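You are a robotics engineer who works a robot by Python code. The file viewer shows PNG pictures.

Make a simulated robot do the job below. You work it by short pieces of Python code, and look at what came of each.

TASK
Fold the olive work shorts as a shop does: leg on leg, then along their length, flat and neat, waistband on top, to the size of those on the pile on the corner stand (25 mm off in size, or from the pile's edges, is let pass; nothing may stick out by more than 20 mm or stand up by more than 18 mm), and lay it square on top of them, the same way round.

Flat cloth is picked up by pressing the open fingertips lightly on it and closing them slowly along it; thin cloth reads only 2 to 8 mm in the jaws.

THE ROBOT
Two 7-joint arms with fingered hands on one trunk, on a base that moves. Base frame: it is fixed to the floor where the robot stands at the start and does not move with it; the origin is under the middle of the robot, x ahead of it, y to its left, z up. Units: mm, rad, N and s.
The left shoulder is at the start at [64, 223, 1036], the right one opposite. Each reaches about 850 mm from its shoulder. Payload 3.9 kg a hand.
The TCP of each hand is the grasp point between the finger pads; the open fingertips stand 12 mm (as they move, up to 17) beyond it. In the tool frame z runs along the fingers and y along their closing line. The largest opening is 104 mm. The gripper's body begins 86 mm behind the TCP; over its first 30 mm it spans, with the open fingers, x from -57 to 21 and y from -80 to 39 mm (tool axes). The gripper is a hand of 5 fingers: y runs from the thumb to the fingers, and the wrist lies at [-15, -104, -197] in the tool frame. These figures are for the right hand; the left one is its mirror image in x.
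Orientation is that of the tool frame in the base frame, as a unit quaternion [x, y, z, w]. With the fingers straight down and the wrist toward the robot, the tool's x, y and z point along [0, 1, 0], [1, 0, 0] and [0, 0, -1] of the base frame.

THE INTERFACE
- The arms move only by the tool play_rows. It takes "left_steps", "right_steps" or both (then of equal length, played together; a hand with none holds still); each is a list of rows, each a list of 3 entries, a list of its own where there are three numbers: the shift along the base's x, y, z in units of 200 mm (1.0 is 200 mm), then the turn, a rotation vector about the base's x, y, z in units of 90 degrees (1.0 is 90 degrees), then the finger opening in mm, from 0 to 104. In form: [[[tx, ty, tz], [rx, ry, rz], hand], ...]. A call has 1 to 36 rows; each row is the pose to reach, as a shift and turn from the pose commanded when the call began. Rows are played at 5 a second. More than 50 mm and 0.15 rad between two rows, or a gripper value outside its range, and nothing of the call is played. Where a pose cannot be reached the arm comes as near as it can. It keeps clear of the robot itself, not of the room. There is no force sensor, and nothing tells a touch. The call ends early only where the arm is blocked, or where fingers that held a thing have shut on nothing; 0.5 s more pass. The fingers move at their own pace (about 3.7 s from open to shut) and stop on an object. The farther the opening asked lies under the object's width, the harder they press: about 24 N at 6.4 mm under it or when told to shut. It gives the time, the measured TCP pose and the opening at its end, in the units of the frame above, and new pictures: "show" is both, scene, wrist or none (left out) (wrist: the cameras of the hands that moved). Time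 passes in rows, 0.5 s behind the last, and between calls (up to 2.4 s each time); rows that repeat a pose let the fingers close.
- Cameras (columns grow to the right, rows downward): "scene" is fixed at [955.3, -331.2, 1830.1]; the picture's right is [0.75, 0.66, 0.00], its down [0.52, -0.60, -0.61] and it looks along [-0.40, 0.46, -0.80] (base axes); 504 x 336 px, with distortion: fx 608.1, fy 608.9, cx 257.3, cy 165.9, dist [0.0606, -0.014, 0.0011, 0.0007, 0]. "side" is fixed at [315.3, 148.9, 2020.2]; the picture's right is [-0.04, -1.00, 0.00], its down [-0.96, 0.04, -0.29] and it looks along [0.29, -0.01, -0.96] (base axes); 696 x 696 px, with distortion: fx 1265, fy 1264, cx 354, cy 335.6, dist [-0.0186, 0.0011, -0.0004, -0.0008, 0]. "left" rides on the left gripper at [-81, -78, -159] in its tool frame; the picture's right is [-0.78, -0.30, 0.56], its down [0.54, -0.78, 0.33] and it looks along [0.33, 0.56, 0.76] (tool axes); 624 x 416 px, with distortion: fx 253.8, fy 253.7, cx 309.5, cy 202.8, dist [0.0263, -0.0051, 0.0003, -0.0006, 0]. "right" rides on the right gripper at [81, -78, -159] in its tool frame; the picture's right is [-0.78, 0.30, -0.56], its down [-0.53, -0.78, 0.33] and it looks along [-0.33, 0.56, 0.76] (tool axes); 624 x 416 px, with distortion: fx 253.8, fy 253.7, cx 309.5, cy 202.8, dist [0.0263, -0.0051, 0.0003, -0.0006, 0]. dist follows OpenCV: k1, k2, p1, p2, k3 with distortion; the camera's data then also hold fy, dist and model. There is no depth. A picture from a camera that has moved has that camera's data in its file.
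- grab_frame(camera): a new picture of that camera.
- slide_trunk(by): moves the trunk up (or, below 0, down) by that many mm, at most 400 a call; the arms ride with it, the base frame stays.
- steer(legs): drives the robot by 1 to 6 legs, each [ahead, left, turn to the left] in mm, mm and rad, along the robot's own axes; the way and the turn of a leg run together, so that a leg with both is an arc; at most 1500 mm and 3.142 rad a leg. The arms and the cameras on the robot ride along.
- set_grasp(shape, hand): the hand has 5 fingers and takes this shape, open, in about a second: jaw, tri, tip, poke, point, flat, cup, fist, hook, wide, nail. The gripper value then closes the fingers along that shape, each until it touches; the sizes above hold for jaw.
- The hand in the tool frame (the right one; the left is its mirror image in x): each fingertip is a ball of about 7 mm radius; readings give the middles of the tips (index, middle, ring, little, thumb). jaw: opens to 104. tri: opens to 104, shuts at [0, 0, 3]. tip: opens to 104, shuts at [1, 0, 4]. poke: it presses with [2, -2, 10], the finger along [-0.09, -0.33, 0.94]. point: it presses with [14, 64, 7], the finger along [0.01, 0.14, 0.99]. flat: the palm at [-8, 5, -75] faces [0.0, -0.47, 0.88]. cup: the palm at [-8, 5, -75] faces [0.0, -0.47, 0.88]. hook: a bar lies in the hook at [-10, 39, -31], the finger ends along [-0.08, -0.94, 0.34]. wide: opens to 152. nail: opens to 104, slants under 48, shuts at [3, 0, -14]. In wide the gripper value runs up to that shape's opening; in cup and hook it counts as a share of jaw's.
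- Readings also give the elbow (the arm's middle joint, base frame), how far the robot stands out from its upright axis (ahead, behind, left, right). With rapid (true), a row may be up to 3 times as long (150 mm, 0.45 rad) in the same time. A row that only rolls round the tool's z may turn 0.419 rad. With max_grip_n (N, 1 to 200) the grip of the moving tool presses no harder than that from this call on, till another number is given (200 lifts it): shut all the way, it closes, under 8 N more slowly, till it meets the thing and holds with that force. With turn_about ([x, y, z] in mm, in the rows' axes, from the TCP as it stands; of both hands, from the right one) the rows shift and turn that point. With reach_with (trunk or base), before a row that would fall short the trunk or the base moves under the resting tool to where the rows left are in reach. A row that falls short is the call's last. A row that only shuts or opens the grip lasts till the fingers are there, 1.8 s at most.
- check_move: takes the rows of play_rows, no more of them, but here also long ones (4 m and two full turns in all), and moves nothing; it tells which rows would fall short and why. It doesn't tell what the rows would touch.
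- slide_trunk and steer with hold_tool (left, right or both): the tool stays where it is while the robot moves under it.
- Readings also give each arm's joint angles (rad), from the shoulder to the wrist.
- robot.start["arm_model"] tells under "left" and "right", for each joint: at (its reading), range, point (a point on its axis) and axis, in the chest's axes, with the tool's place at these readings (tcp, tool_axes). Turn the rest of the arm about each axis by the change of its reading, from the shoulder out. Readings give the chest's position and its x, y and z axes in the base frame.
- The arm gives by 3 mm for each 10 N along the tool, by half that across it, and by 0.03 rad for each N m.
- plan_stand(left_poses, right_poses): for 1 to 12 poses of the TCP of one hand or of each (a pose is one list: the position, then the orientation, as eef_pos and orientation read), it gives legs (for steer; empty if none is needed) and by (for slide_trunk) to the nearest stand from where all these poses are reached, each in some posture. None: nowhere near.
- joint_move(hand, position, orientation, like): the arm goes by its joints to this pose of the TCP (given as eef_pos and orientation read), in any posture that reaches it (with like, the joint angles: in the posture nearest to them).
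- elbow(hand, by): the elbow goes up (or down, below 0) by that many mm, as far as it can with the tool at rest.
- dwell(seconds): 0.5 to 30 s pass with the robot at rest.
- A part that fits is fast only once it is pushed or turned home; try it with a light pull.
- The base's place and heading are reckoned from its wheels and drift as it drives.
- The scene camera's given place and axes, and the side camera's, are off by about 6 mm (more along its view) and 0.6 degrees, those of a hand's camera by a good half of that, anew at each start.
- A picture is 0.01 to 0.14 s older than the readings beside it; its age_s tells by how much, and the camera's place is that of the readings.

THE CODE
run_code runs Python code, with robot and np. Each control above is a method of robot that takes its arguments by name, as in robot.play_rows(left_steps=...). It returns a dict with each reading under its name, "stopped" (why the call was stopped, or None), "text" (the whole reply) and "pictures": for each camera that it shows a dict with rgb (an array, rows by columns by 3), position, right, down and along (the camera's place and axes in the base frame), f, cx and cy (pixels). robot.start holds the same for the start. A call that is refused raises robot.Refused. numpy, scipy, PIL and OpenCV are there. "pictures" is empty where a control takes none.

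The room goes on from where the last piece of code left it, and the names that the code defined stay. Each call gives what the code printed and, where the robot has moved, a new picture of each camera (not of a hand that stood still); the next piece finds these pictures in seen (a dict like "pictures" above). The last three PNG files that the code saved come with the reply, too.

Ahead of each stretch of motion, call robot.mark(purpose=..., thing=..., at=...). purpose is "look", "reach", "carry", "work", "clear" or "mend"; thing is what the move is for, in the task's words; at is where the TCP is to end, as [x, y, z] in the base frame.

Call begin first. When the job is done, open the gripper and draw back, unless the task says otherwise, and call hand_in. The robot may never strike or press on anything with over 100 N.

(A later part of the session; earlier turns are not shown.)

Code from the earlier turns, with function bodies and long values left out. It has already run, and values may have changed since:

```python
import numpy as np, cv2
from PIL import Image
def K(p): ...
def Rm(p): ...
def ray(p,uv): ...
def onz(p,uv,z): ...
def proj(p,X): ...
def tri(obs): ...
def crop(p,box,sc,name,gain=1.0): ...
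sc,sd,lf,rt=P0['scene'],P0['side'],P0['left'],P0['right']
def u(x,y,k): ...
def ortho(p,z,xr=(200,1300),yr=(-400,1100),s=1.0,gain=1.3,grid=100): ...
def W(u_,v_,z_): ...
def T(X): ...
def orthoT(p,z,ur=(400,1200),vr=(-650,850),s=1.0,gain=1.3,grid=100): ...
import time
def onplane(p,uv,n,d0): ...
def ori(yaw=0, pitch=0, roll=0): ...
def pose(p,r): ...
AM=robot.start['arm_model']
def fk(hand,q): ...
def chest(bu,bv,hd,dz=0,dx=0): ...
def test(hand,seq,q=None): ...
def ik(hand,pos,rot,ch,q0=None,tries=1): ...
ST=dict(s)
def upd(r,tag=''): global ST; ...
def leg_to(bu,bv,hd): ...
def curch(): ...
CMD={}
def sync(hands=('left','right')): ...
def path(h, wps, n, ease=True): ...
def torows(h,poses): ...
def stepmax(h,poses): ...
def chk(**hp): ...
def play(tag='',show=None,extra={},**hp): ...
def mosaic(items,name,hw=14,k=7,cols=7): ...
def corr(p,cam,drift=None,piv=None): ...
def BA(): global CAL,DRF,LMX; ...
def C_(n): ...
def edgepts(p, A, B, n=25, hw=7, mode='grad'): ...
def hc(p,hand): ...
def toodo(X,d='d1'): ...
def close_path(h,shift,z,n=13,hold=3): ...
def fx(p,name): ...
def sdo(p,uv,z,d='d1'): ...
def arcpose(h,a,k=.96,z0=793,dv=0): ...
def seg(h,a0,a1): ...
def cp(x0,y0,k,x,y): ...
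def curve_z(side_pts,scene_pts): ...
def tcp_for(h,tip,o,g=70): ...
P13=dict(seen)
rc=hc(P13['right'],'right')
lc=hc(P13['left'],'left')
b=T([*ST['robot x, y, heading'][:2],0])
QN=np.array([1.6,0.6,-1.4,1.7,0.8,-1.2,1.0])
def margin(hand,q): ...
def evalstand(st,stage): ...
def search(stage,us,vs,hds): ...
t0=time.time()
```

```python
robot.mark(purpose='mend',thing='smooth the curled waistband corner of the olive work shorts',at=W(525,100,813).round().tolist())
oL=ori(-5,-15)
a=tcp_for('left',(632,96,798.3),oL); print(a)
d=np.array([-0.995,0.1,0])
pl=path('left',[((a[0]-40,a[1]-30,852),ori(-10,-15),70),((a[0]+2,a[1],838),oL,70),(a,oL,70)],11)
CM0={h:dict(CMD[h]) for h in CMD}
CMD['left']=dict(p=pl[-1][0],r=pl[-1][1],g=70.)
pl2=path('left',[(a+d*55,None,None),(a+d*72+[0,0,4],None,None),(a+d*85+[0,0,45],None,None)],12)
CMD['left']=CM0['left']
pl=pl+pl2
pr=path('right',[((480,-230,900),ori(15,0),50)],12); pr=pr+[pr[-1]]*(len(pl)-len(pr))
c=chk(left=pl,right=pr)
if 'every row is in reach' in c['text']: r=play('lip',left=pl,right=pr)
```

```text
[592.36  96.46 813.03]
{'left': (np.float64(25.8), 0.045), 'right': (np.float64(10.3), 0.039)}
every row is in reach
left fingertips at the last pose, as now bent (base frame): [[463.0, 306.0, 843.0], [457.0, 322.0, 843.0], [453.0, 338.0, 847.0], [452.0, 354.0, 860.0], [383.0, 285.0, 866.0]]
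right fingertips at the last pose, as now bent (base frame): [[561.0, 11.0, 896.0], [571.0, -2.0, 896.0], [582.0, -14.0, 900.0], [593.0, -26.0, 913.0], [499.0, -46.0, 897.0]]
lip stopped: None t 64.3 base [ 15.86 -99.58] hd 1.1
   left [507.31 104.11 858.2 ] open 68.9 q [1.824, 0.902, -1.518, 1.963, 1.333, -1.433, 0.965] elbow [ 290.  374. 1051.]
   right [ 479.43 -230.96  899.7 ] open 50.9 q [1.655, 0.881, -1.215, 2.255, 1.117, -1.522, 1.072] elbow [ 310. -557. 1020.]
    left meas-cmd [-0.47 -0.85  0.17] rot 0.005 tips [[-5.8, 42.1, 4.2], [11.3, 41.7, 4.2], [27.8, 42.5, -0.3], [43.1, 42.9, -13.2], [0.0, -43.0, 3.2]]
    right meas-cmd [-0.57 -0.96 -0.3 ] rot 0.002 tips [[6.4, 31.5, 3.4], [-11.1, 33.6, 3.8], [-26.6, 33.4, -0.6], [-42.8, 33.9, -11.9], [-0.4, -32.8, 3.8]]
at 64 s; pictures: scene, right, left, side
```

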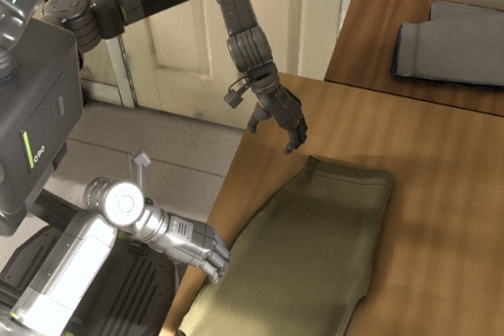

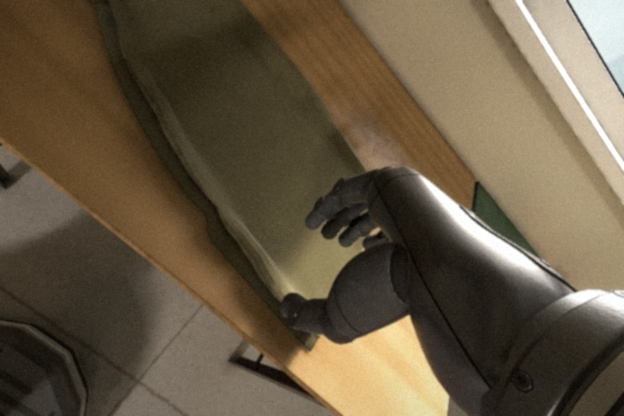

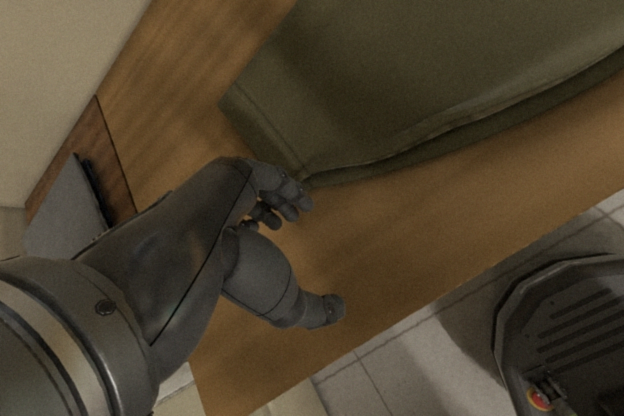

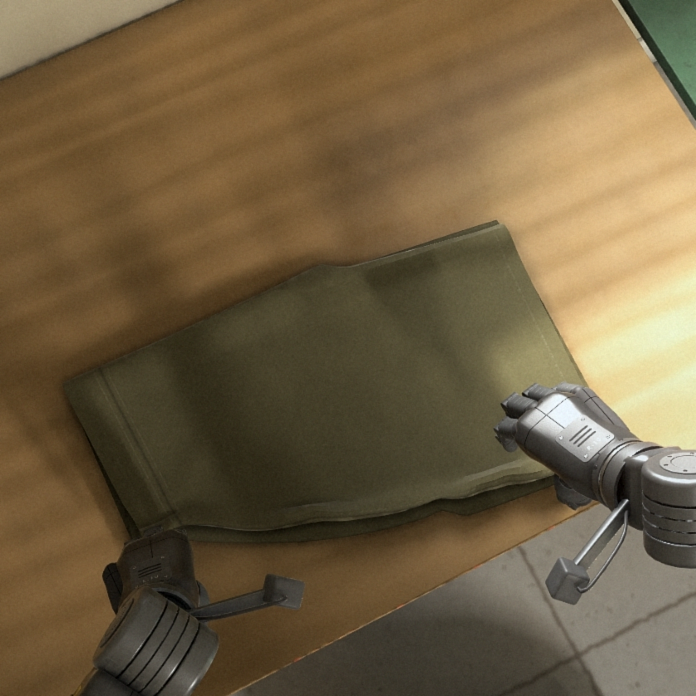

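```python
P14=dict(seen)
Image.fromarray(orthoT(fx(P14['side'],'side'),792,(400,850),(-450,200),2.2,2.0,50)).save('a.png')
crop(P14['scene'],(160,140,410,336),6,'b.png',1.9)
crop(P14['left'],(220,40,624,360),3,'c.png',2.6)
```

```text
at 64 s; pictures: a.png, b.png, c.png
```

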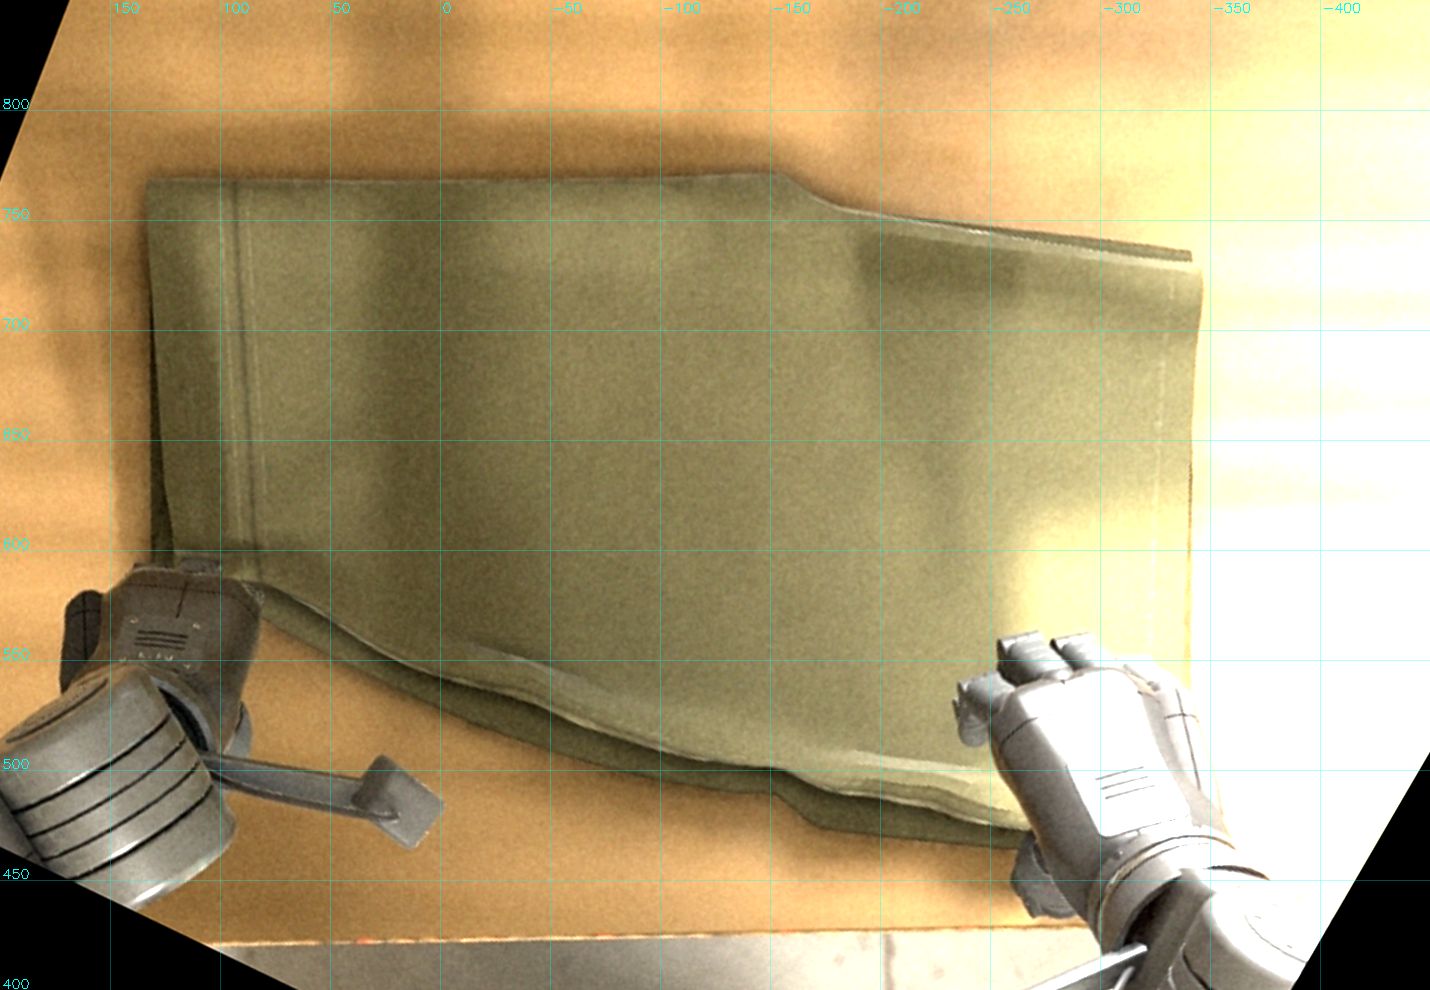

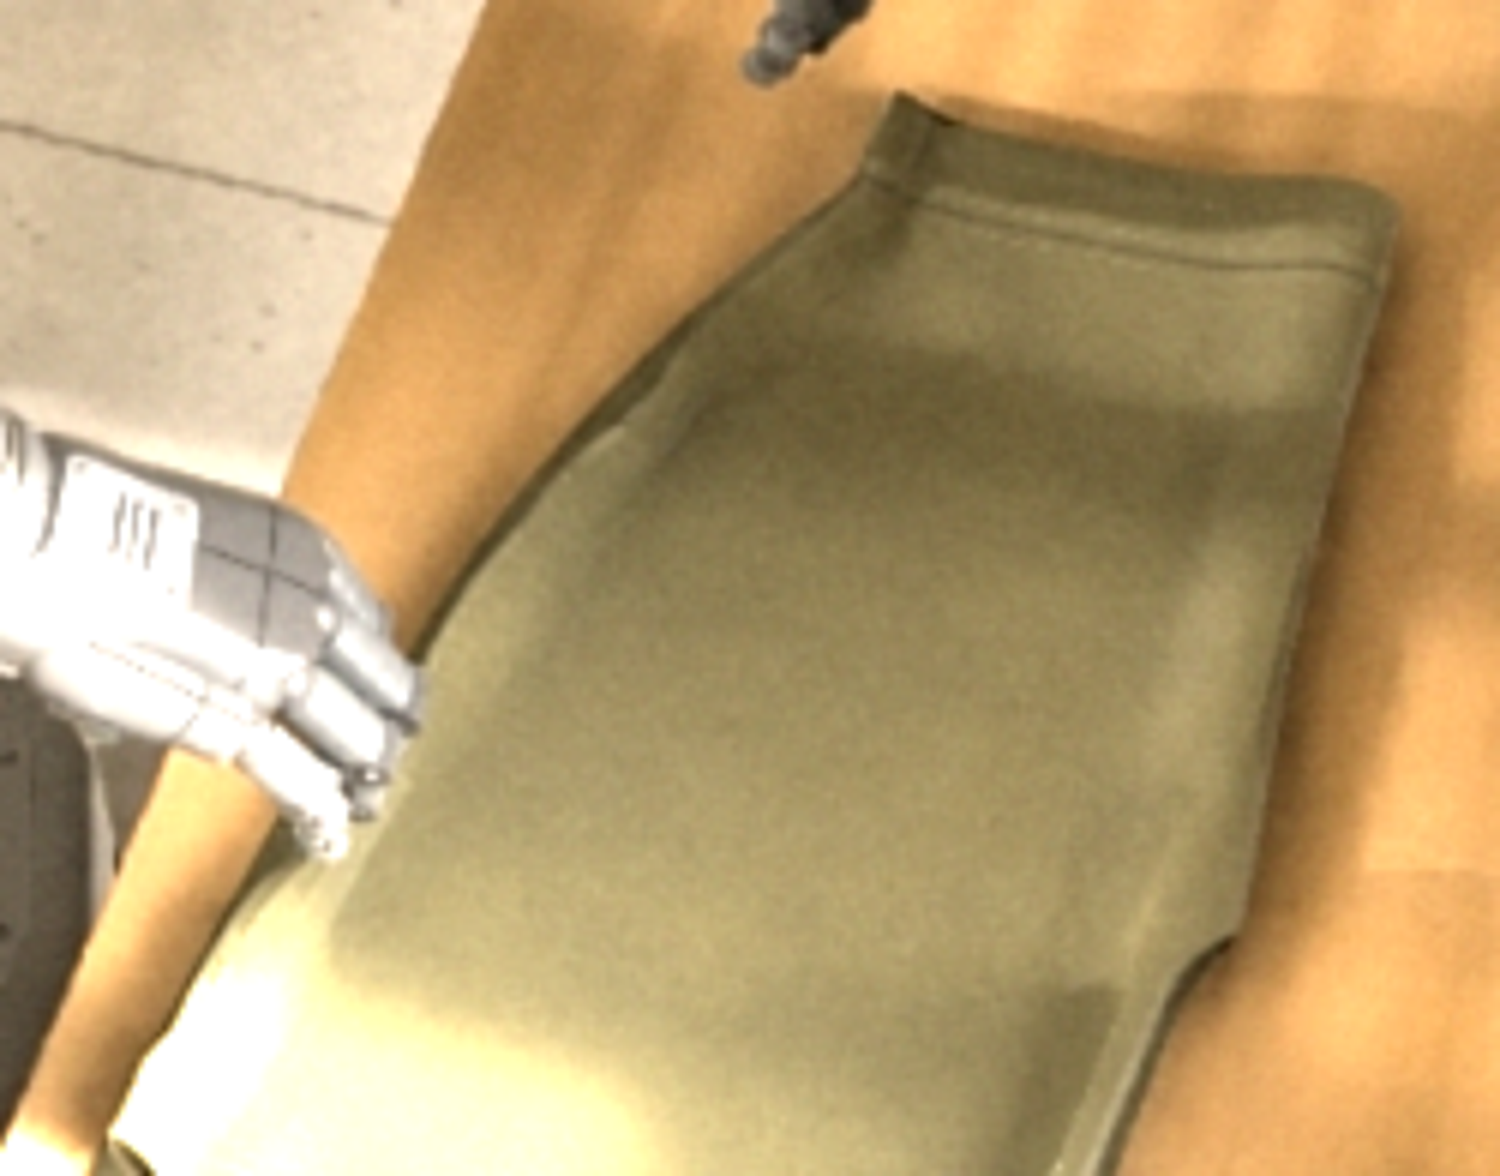

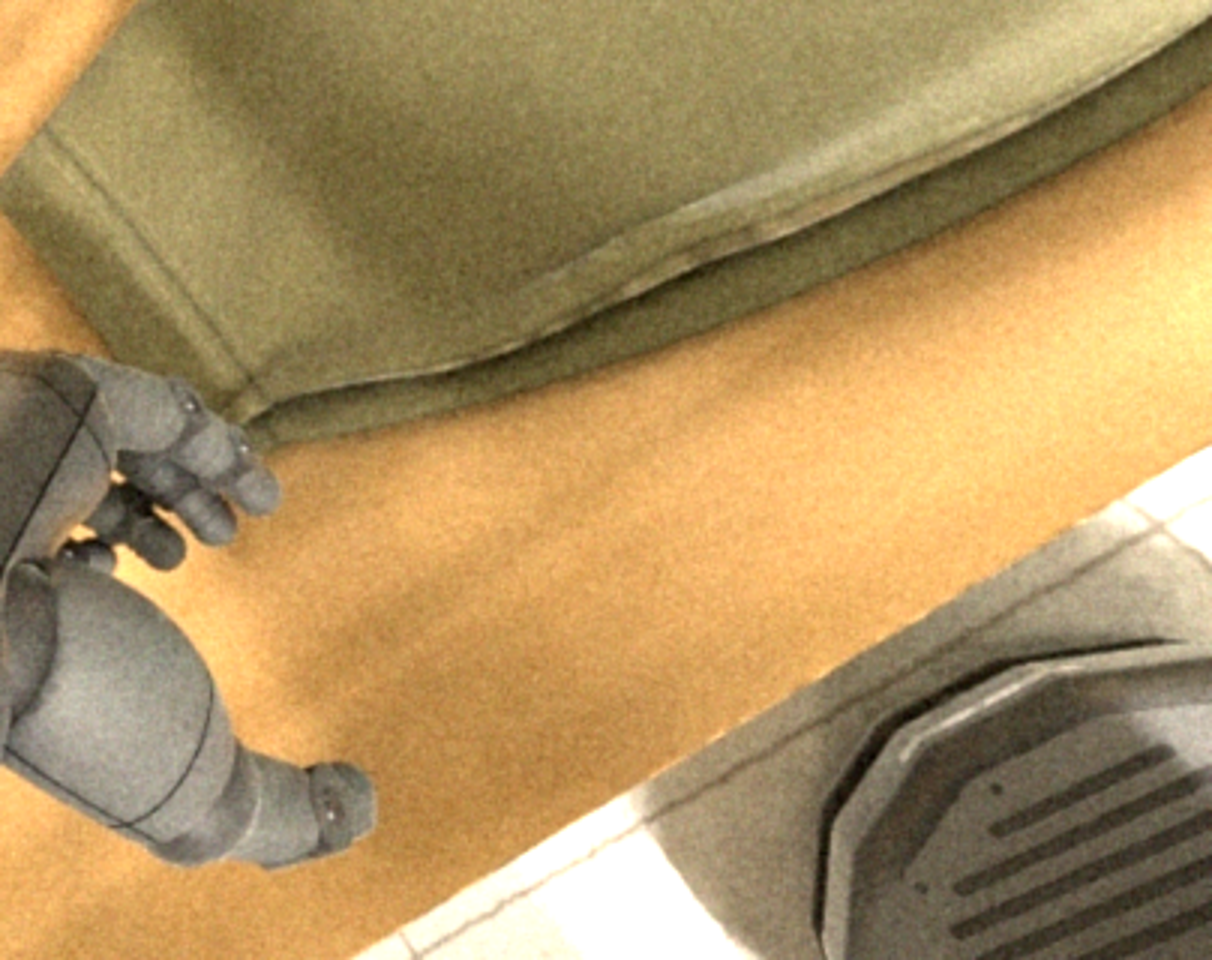

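```python
a=orthoT(rt,0,(-700,900),(-1800,500),0.4,1.5,200)
b=orthoT(hc(P13['right'],'right'),0,(-700,900),(-1800,500),0.4,1.8,200)
c=orthoT(hc(P13['left'],'left'),0,(-700,900),(-1800,500),0.4,1.8,200)
d=orthoT(hc(P14['left'],'left'),0,(-700,900),(-1400,900),0.4,1.8,200)
Image.fromarray(np.vstack([np.hstack([a,b]),np.hstack([c,d])])).save('fl.png')
```

```text
at 64 s; pictures: fl.png
```

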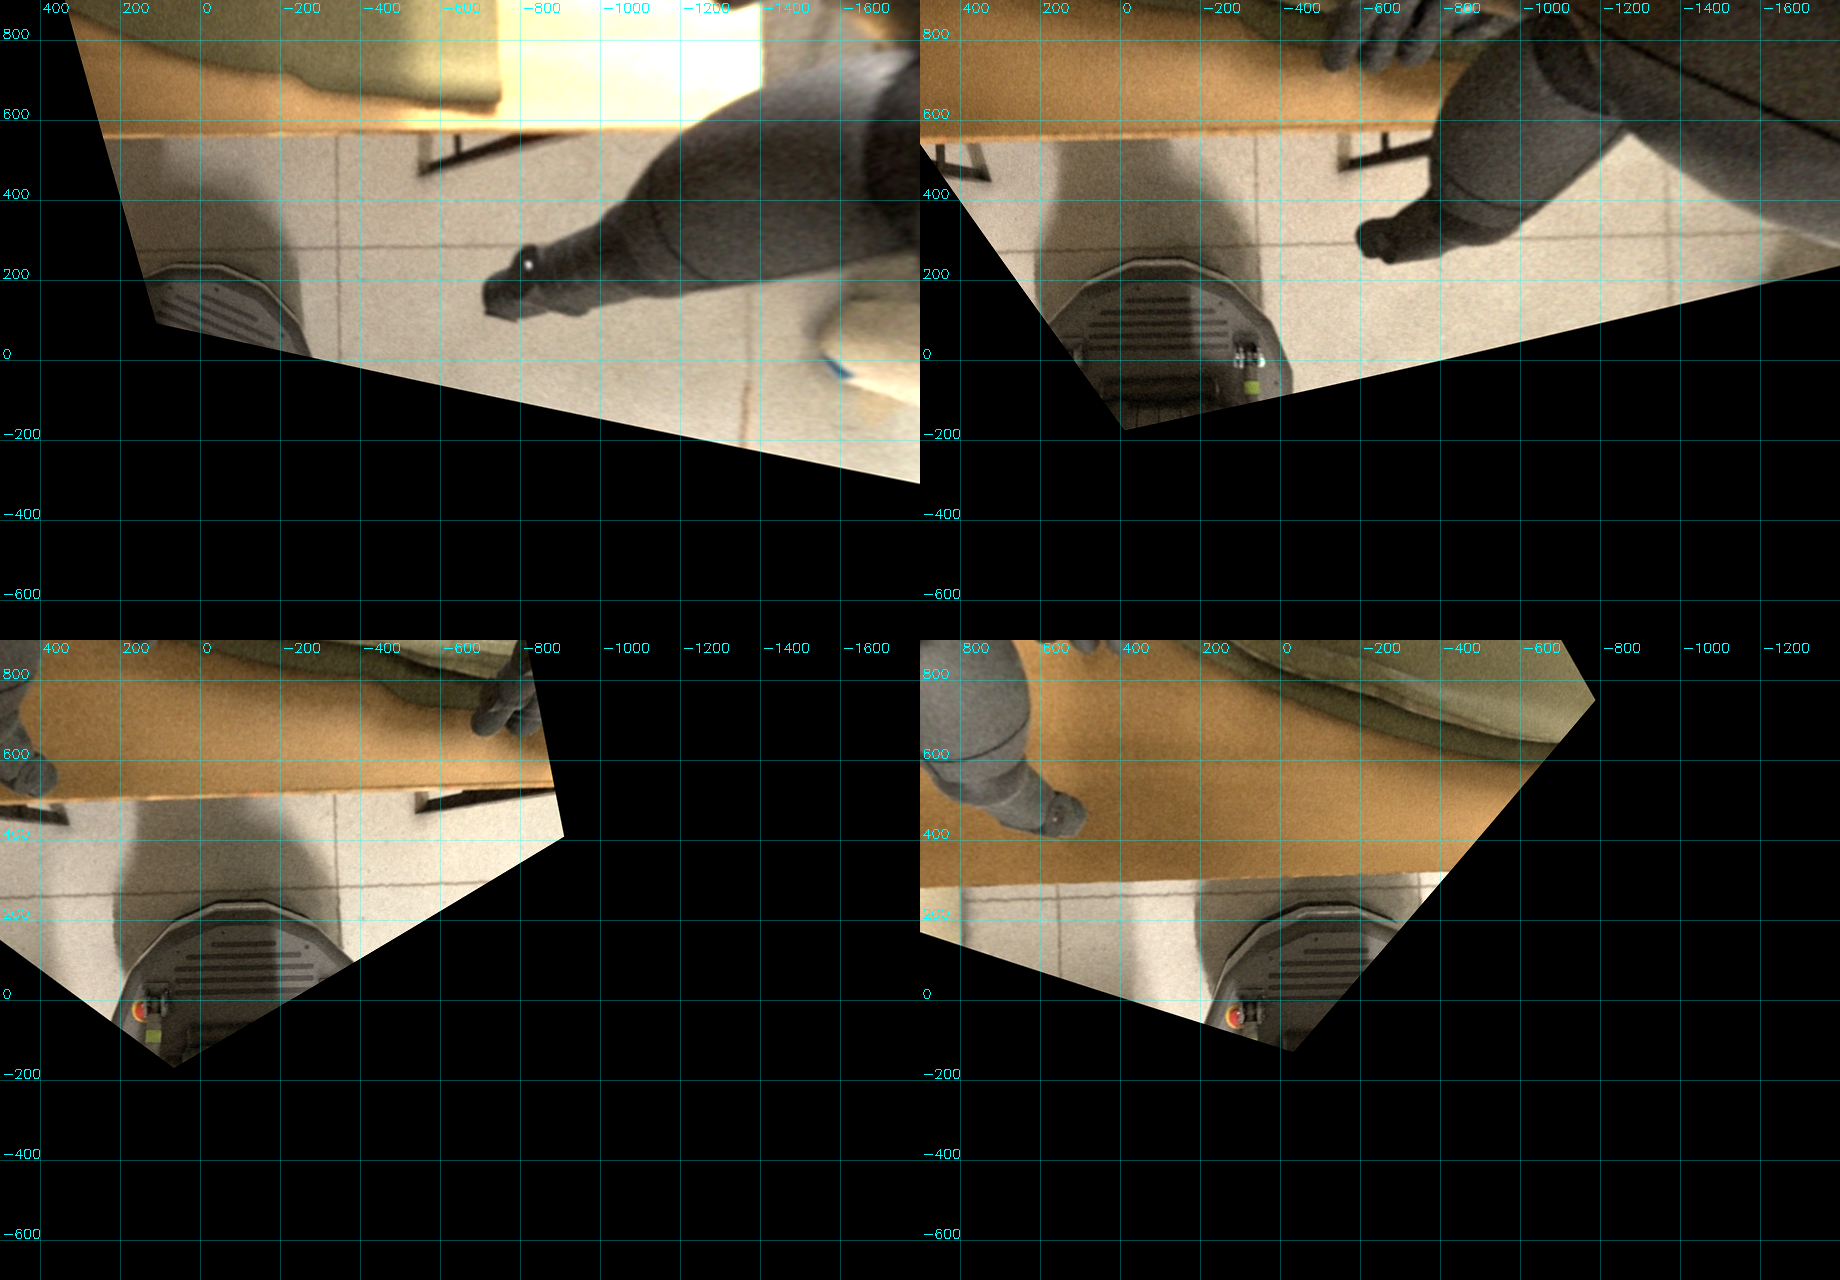

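```python
def f2(t):
    # t 0..1 along the fold; returns left/right (pos, ori)
    v=108-505*t; z=795+250*(1-abs(2*t-1))+20*t; p=-4+36*min(1,t*1.25)
    return [('left',(610,v,z),(72,p,-12)),('right',(742,v,z),(96,p,12))]
t0=time.time()
print('A');sa=search(f2(0)+f2(.25)+f2(.5),(100,160,220),(-300,-380,-460),(25,35,45,55))
print('B');sb=search(f2(.5)+f2(.75)+f2(1),(110,170,230),(-700,-780,-860),(35,45,55,65))
print(time.time()-t0)
```

```text
A
0.21 (220, -300, 35) [[1.7, 0.6, -1.6, 1.9, 0.9, -1.6, 2.1], [1.6, -0.0, -1.1, 0.5, 1.5, -1.3, -0.6], [2.3, 0.2, -1.9, 2.0, 1.3, -1.6, 2.5], [1.5, 0.5, -1.0, 1.4, 1.7, -1.3, -0.3], [2.7, -0.2, -1.7, 1.7, 1.7, -1.8, 2.4], [1.6, 0.8, -0.7, 1.6, 1.9, -1.4, -0.2]]
0.13 (220, -380, 55) [[1.6, 0.2, -1.5, 1.4, 0.8, -1.4, 1.6], [1.5, 0.3, -1.0, 0.7, 1.5, -1.2, -0.4], [2.1, 0.0, -1.7, 1.7, 1.1, -1.6, 2.0], [1.5, 0.9, -0.9, 1.5, 1.7, -1.2, -0.1], [2.5, -0.3, -1.6, 1.6, 1.4, -1.7, 2.1], [1.5, 1.3, -0.7, 1.7, 2.0, -1.3, -0.1]]
0.09 (220, -300, 45) [[1.7, 0.3, -1.6, 1.7, 0.9, -1.5, 2.0], [1.5, 0.3, -1.1, 0.9, 1.5, -1.3, -0.3], [2.2, 0.0, -1.8, 1.8, 1.3, -1.6, 2.3], [1.5, 0.8, -0.9, 1.6, 1.7, -1.3, -0.2], [2.7, -0.3, -1.6, 1.6, 1.6, -1.8, 2.3], [1.5, 1.1, -0.6, 1.7, 2.0, -1.4, -0.2]]
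B
16.86022663116455
at 64 s; pictures: none, as the robot has not moved
```

```python
def f2(t):
    v=108-505*t; z=795+250*(1-abs(2*t-1))+20*t; p=-4+36*min(1,t*1.25); k=min(1,2*t)
    return [('left',(610,v,z),(72-12*k,p,-12)),('right',(742,v,z),(96-6*k,p,12-14*k))]
def search(stage,us,vs,hds,dz=0):
    res=[]
    for bu in us:
        for bv in vs:
            if np.hypot(bu-460,bv-343)<315 or np.hypot(bu-480,bv+560)<315: continue
            for hd in hds:
                o=[]
                for s_ in stage:
                    o+=evalstand((bu,bv,hd,dz),[s_])
                    if o[-1][0]>1: break
                else: res.append((min(min(x[1],x[2][3]-0.35) for x in o),bu,bv,hd,o))
    res.sort(key=lambda r:-r[0]); 
    for r in res[:5]: print('%.2f'%r[0],r[1:4],[np.round(x[2],1).tolist() for x in r[4]])
    return res
t0=time.time()
print('A');sa=search(f2(.5)+f2(0),(160,220,260),(-260,-300,-340,-380),(25,35,45,55))
print('B');sb=search(f2(.5)+f2(1),(120,160,200,240),(-560,-620,-680,-740,-800),(25,35,45,55,65))
print(time.time()-t0)
```

```text
A
0.29 (220, -340, 45) [[2.5, -0.1, -1.6, 1.8, 1.4, -1.7, 2.2], [1.7, 1.2, -0.9, 1.9, 1.7, -1.2, 0.0], [1.6, 0.4, -1.5, 1.7, 0.8, -1.5, 1.8], [1.5, 0.2, -1.0, 0.6, 1.5, -1.3, -0.5]]
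0.26 (260, -300, 35) [[2.7, -0.0, -1.6, 2.0, 1.6, -1.7, 2.4], [1.7, 1.0, -0.9, 2.0, 1.7, -1.2, 0.1], [1.7, 0.7, -1.7, 2.0, 0.9, -1.6, 2.1], [1.5, 0.1, -1.1, 0.8, 1.5, -1.2, -0.4]]
0.25 (260, -300, 45) [[2.6, -0.1, -1.5, 1.9, 1.5, -1.7, 2.3], [1.7, 1.3, -0.9, 2.1, 1.8, -1.2, 0.1], [1.7, 0.4, -1.6, 1.9, 0.9, -1.5, 2.0], [1.4, 0.4, -1.1, 1.1, 1.5, -1.2, -0.2]]
0.24 (260, -260, 35) [[2.7, -0.1, -1.6, 1.9, 1.6, -1.8, 2.4], [1.6, 1.1, -0.8, 2.0, 1.8, -1.2, 0.0], [1.8, 0.6, -1.7, 2.1, 0.9, -1.6, 2.3], [1.5, 0.2, -1.1, 1.1, 1.5, -1.2, -0.3]]
0.24 (220, -380, 55) [[2.4, -0.2, -1.5, 1.7, 1.3, -1.6, 2.0], [1.8, 1.3, -1.0, 2.0, 1.7, -1.2, 0.1], [1.6, 0.2, -1.5, 1.4, 0.8, -1.4, 1.6], [1.5, 0.3, -1.0, 0.7, 1.5, -1.2, -0.4]]
B
0.21 (200, -740, 65) [[2.0, -0.1, -1.3, 0.9, 1.0, -1.1, 1.0], [1.9, 0.5, -1.0, 0.8, 1.3, -1.1, -0.2], [1.3, -0.2, -1.6, 1.6, -0.1, -1.6, 1.6], [1.4, 1.5, -1.5, 2.0, 0.6, -0.1, 0.8]]
0.17 (160, -680, 55) [[2.0, 0.1, -1.3, 1.1, 0.8, -1.3, 1.2], [1.9, 0.4, -0.9, 0.7, 1.4, -1.1, -0.4], [1.2, -0.2, -1.5, 1.6, -0.2, -1.7, 1.6], [0.7, 1.3, -0.7, 1.8, 1.8, -0.3, -0.6]]
0.12 (240, -800, 65) [[1.9, 0.0, -1.3, 0.8, 1.0, -1.1, 0.8], [1.9, 0.2, -1.0, 0.5, 1.3, -1.0, -0.3], [1.3, 0.0, -1.5, 1.8, -0.1, -1.5, 1.6], [1.3, 1.3, -1.4, 2.0, 0.4, -0.3, 0.9]]
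0.11 (160, -740, 65) [[2.0, -0.3, -1.4, 0.5, 1.1, -1.0, 0.9], [1.9, 0.4, -0.9, 0.6, 1.4, -1.1, -0.4], [1.3, -0.3, -1.6, 1.5, -0.1, -1.5, 1.7], [0.7, 1.5, -0.8, 1.8, 2.0, -0.1, -0.6]]
0.10 (160, -620, 45) [[2.0, 0.3, -1.4, 1.5, 0.9, -1.5, 1.5], [1.8, 0.3, -0.9, 0.8, 1.4, -1.1, -0.4], [1.7, -0.3, -1.9, 1.7, 0.4, -1.9, 2.2], [0.7, 1.1, -0.6, 1.8, 1.8, -0.5, -0.7]]
10.88581132888794
at 64 s; pictures: none, as the robot has not moved
```

```python
robot.mark(purpose='reach',thing='waistband of the olive work shorts',at=W(742,108,795).round().tolist())
lg=leg_to(225,-330,42);print(lg)
r=upd(robot.steer(legs=[lg]),'drive2'); sync()
```

```text
[112.26632012925339, -297.40517818520397, 0.7139359893082802]
drive2 stopped: None t 67.0 base [ 222.43 -321.65] hd 43.5
   left [448.74 158.39 857.9 ] open 68.9 q [1.824, 0.902, -1.518, 1.962, 1.333, -1.433, 0.965] elbow [ 106.  210. 1051.]
   right [ 654.29 -107.98  899.5 ] open 50.9 q [1.653, 0.881, -1.215, 2.255, 1.117, -1.522, 1.07] elbow [ 749. -464. 1020.]
at 67 s; pictures: scene, right, left, side
```

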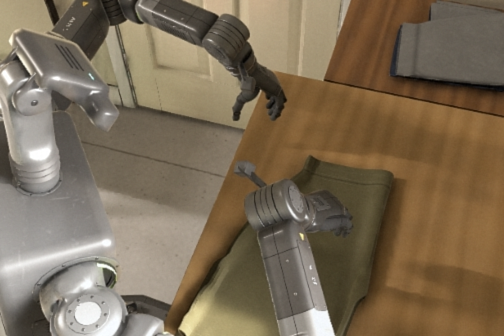

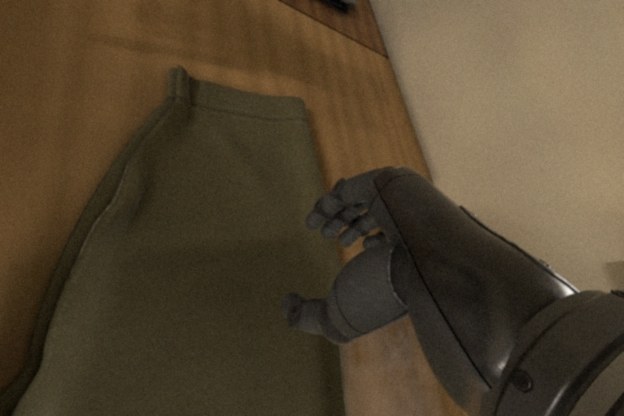

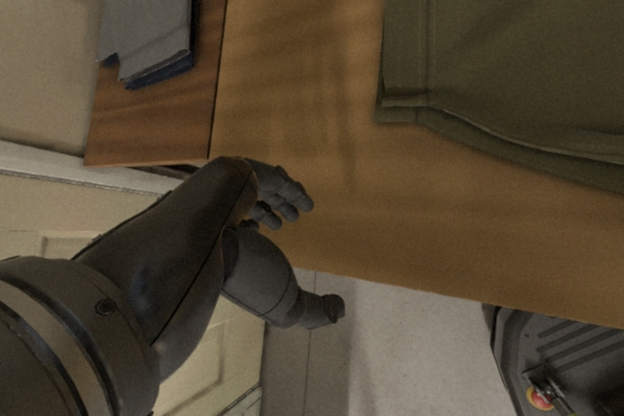

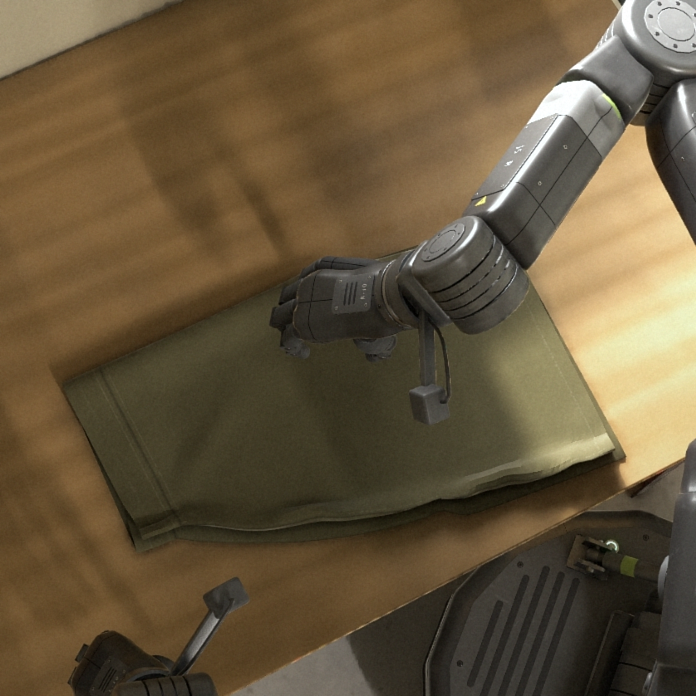

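```python
P15=dict(seen)
a=orthoT(hc(P15['left'],'left'),790,(400,820),(-50,420),1.5,2.2,50)
b=orthoT(hc(P15['right'],'right'),790,(400,820),(-50,420),1.5,2.4,50)
c=orthoT(fx(P15['side'],'side'),790,(400,820),(-50,420),1.5,2.0,50)
d=orthoT(fx(P15['scene'],'scene'),790,(400,820),(-50,420),1.5,1.7,50)
Image.fromarray(np.vstack([np.hstack([a,b]),np.hstack([c,d])])).save('a.png')
crop(P15['left'],(60,0,260,180),6,'b.png',2.2)
```

```text
at 67 s; pictures: a.png, b.png
```

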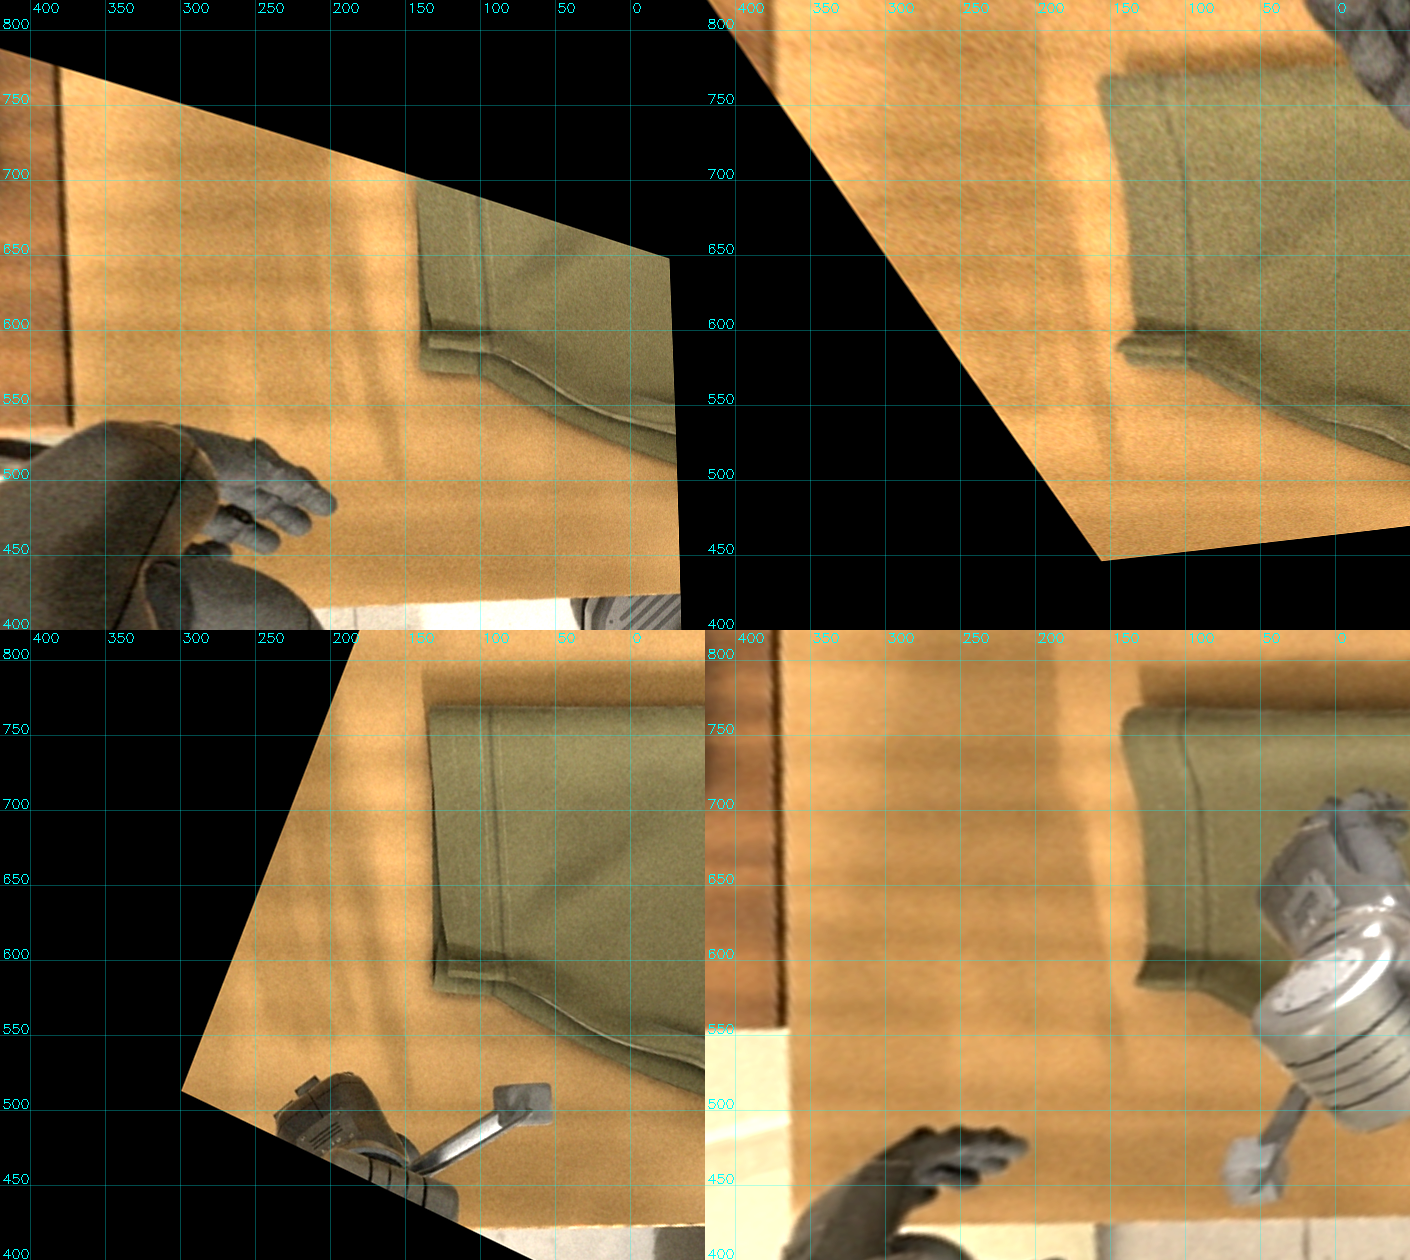

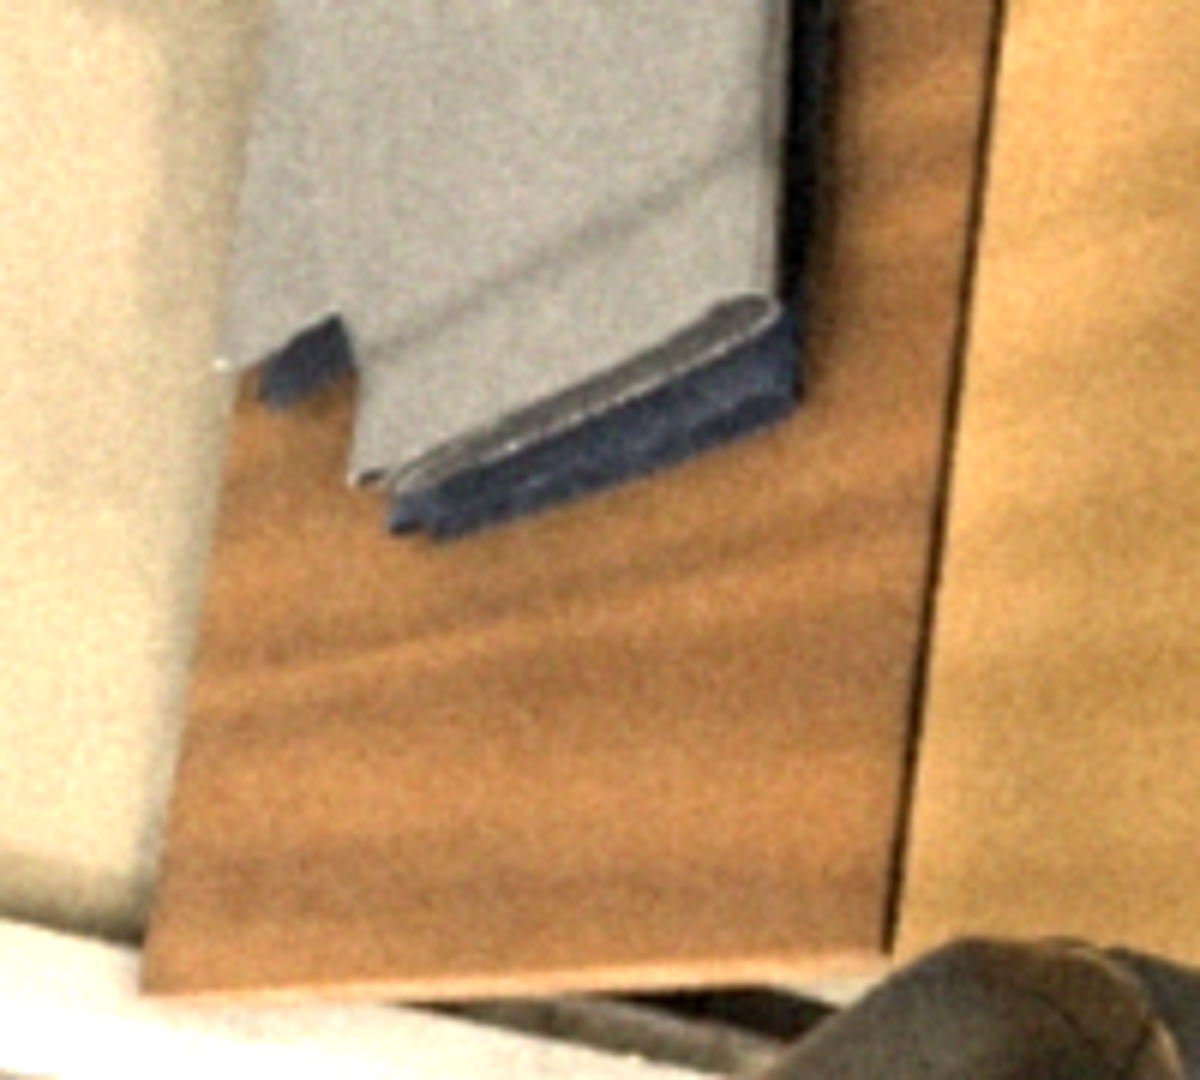

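```python
oL=ori(72,-4.5,-12);oR=ori(96,-4.5,12)
GL=np.array([607,121,791.5]);GR=np.array([738,119,791.5])
for h,G,o,tips in(('left',GL,oL,[[-6,31,3.8],[11.3,31,3.8],[27.3,32,.2],[0,-32,3]]),('right',GR,oR,[[6,32,3.8],[-11.3,33,3.8],[-27,33,.2],[0,-33,3]])):
    print(h,T(W(*G)+o.apply(tips)).round(1).tolist(),'cam',T(W(*G)+o.apply([81 if h=='right' else -81,-78,-159])))
pl=path('left',[((590,124,852),ori(66,-6,-10),48),(GL+[0,0,30],oL,48),(GL,oL,48)],17)
pr=path('right',[((735,95,858),ori(90,-4,10),51),(GR+[0,0,30],oR,51),(GR,oR,51)],17)
# keep the two hands in step
pl=path('left',[((590,124,852),ori(66,-6,-10),48,.62),(GL+[0,0,30],oL,48,.8),(GL,oL,48,1)],18)
pr=path('right',[((735,95,858),ori(90,-4,10),51,.62),(GR+[0,0,30],oR,51,.8),(GR,oR,51,1)],18)
print([round(np.linalg.norm(a[0]+a[1].apply([-81,-78,-159])-b[0]-b[1].apply([81,-78,-159]))) for a,b in zip(pl,pr)])
c=chk(left=pl,right=pr)
```

```text
left [[622.8, 148.1, 786.6], [606.6, 153.1, 783.0], [591.4, 159.1, 783.1], [597.7, 90.2, 791.1]] cam [631.06  45.64 969.45]
right [[728.1, 149.8, 786.5], [744.8, 152.3, 782.9], [760.8, 154.0, 783.1], [740.8, 86.0, 791.2]] cam [698.8   50.29 969.45]
[204, 188, 170, 151, 132, 114, 98, 86, 77, 73, 71, 67, 67, 68, 68, 68, 68, 68]
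{'left': (np.float64(16.0), 0.067), 'right': (np.float64(24.6), 0.068)}
every row is in reach
left fingertips at the last pose, as now bent (base frame): [[510.0, 396.0, 786.0], [494.0, 394.0, 782.0], [476.0, 392.0, 783.0], [459.0, 393.0, 792.0], [513.0, 311.0, 792.0]]
right fingertips at the last pose, as now bent (base frame): [[607.0, 429.0, 787.0], [621.0, 438.0, 783.0], [635.0, 446.0, 784.0], [650.0, 456.0, 792.0], [644.0, 376.0, 791.0]]
at 67 s; pictures: scene, side
```

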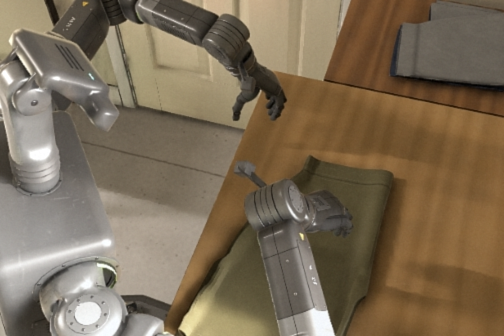

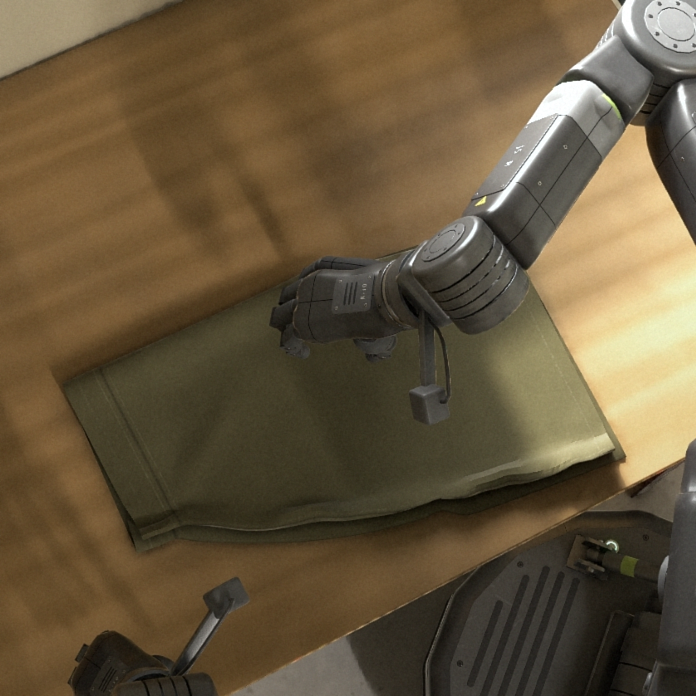

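```python
def camd(a,b): return round(float(np.linalg.norm(a[0]+a[1].apply([-81,-78,-159])-b[0]-b[1].apply([81,-78,-159]))))
print('earlier',camd((W(610,-29,812),ori(-24,-15)),(W(561,-219,812),ori(0,-15))))
oL=ori(69,-4.2,-14);oR=ori(98,-4.2,13)
GL=np.array([607,121,791.8]);GR=np.array([738,119,791.8])
for h,G,o,tips in(('left',GL,oL,[[-6,31,3.8],[11.3,31,3.8],[27.3,32,.2],[0,-32,3]]),('right',GR,oR,[[6,32,3.8],[-11.3,33,3.8],[-27,33,.2],[0,-33,3]])):
    print(h,T(W(*G)+o.apply(tips)).round(1).tolist())
pl=path('left',[((590,124,852),ori(63,-6,-12),48,.62),(GL+[0,0,30],oL,48,.8),(GL,oL,48,1)],18)
pr=path('right',[((735,95,858),ori(92,-4,11),51,.62),(GR+[0,0,30],oR,51,.8),(GR,oR,51,1)],18)
print([camd(a,b) for a,b in zip(pl,pr)])
c=chk(left=pl,right=pr)
if 'every row is in reach' in c['text']: r=play('down2',left=pl,right=pr)
```

```text
earlier 52
left [[624.3, 147.3, 787.3], [608.5, 153.0, 783.1], [593.6, 159.8, 782.7], [596.2, 90.7, 791.2]]
right [[726.9, 149.5, 787.1], [743.5, 152.6, 783.2], [759.5, 154.8, 783.1], [741.9, 86.1, 791.3]]
[205, 189, 172, 154, 136, 120, 106, 95, 89, 86, 86, 82, 82, 83, 83, 83, 83, 83]
{'left': (np.float64(16.0), 0.064), 'right': (np.float64(24.6), 0.072)}
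every row is in reach
left fingertips at the last pose, as now bent (base frame): [[513.0, 396.0, 787.0], [496.0, 395.0, 783.0], [479.0, 394.0, 782.0], [461.0, 395.0, 791.0], [510.0, 311.0, 792.0]]
right fingertips at the last pose, as now bent (base frame): [[606.0, 428.0, 787.0], [620.0, 438.0, 783.0], [634.0, 446.0, 784.0], [648.0, 457.0, 792.0], [645.0, 376.0, 791.0]]
down2 stopped: None t 70.9 base [ 222.65 -321.64] hd 43.5
   left [606.75 121.66 796.5 ] open 48.5 q [1.667, 0.482, -1.592, 1.738, 0.862, -1.412, 1.859] elbow [ 240.  185. 1009.]
   right [738.07 120.49 796.6 ] open 51.0 q [1.566, 0.117, -1.117, 0.583, 1.581, -1.243, -0.527] elbow [ 670. -234.  983.]
    left meas-cmd [-0.25  0.66  4.7 ] rot 0.008 tips [[-6.2, 30.4, 3.8], [11.9, 31.3, 3.5], [26.3, 31.4, -0.3], [43.4, 34.2, -13.1], [0.0, -31.5, 3.1]]
    right meas-cmd [0.07 1.49 4.8 ] rot 0.009 tips [[6.4, 31.5, 3.4], [-10.5, 32.8, 3.1], [-27.5, 32.0, 0.1], [-42.8, 33.9, -11.9], [0.7, -34.4, 2.9]]
at 71 s; pictures: scene, right, left, side
```

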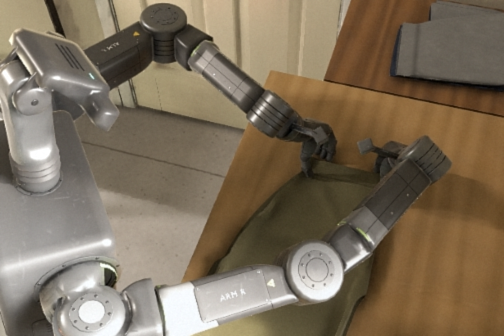

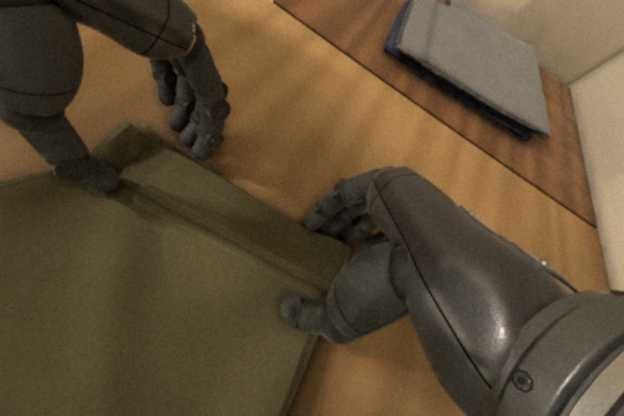

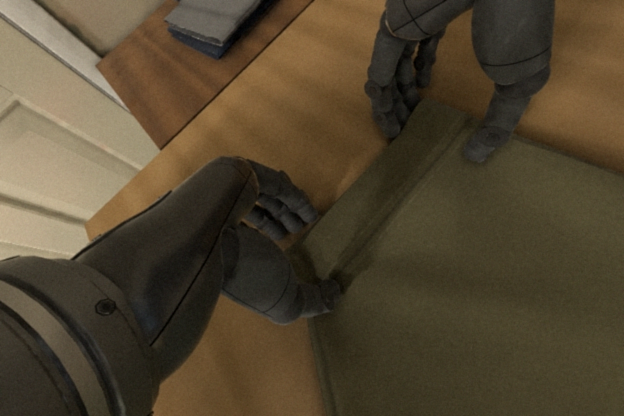

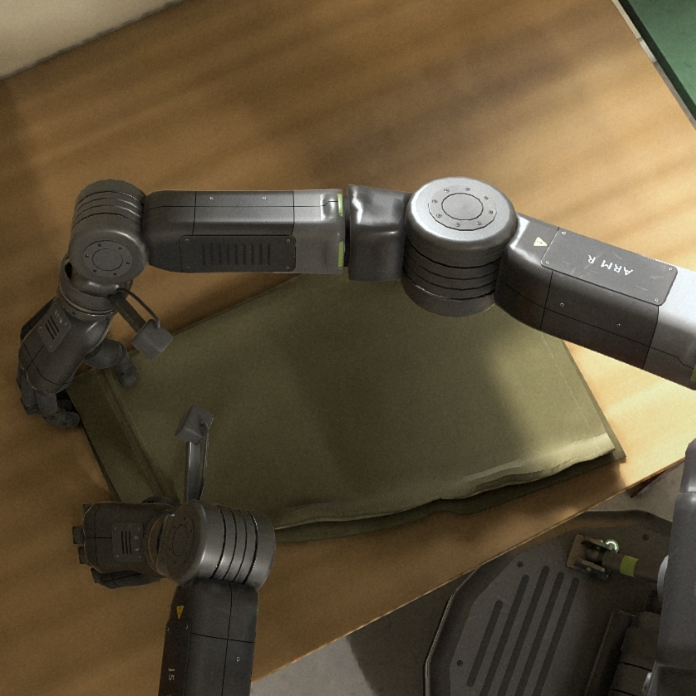

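```python
P16=dict(seen)
for z in (774,778,782,786):
    o=[]
    for nm,p,u0,u1 in(('l15',hc(P15['left'],'left'),570,760),('l16',hc(P16['left'],'left'),570,800),('r16',hc(P16['right'],'right'),570,1050),('r15',hc(P15['right'],'right'),780,1050)):
        e=edgepts(p,W(u0,389+.03*(u0-600),780),W(u1,389+.03*(u1-600),780),hw=7,mode='dark'); X=T(onz(p,e,z))
        k=np.polyfit(X[:,0]-700,X[:,1],1); o.append((nm,round(float(np.median(X[:,1]-.03*(X[:,0]-700))),1),round(float(k[0]),3)))
    print(z,o)
crop(P16['right'],(370,0,570,160),7,'a.png',1.9)
crop(P16['right'],(40,60,400,260),4,'b.png',2.2)
crop(P16['left'],(240,60,540,330),4,'c.png',2.4)
```

```text
774 [('l15', 399.4, 0.039), ('l16', 402.5, 0.047), ('r16', 407.5, 0.042), ('r15', 407.1, 0.041)]
778 [('l15', 394.5, 0.039), ('l16', 395.5, 0.047), ('r16', 400.4, 0.042), ('r15', 399.7, 0.041)]
782 [('l15', 389.5, 0.039), ('l16', 388.5, 0.047), ('r16', 393.3, 0.042), ('r15', 392.3, 0.041)]
786 [('l15', 384.6, 0.039), ('l16', 381.4, 0.047), ('r16', 386.2, 0.042), ('r15', 384.9, 0.041)]
at 71 s; pictures: a.png, b.png, c.png
```

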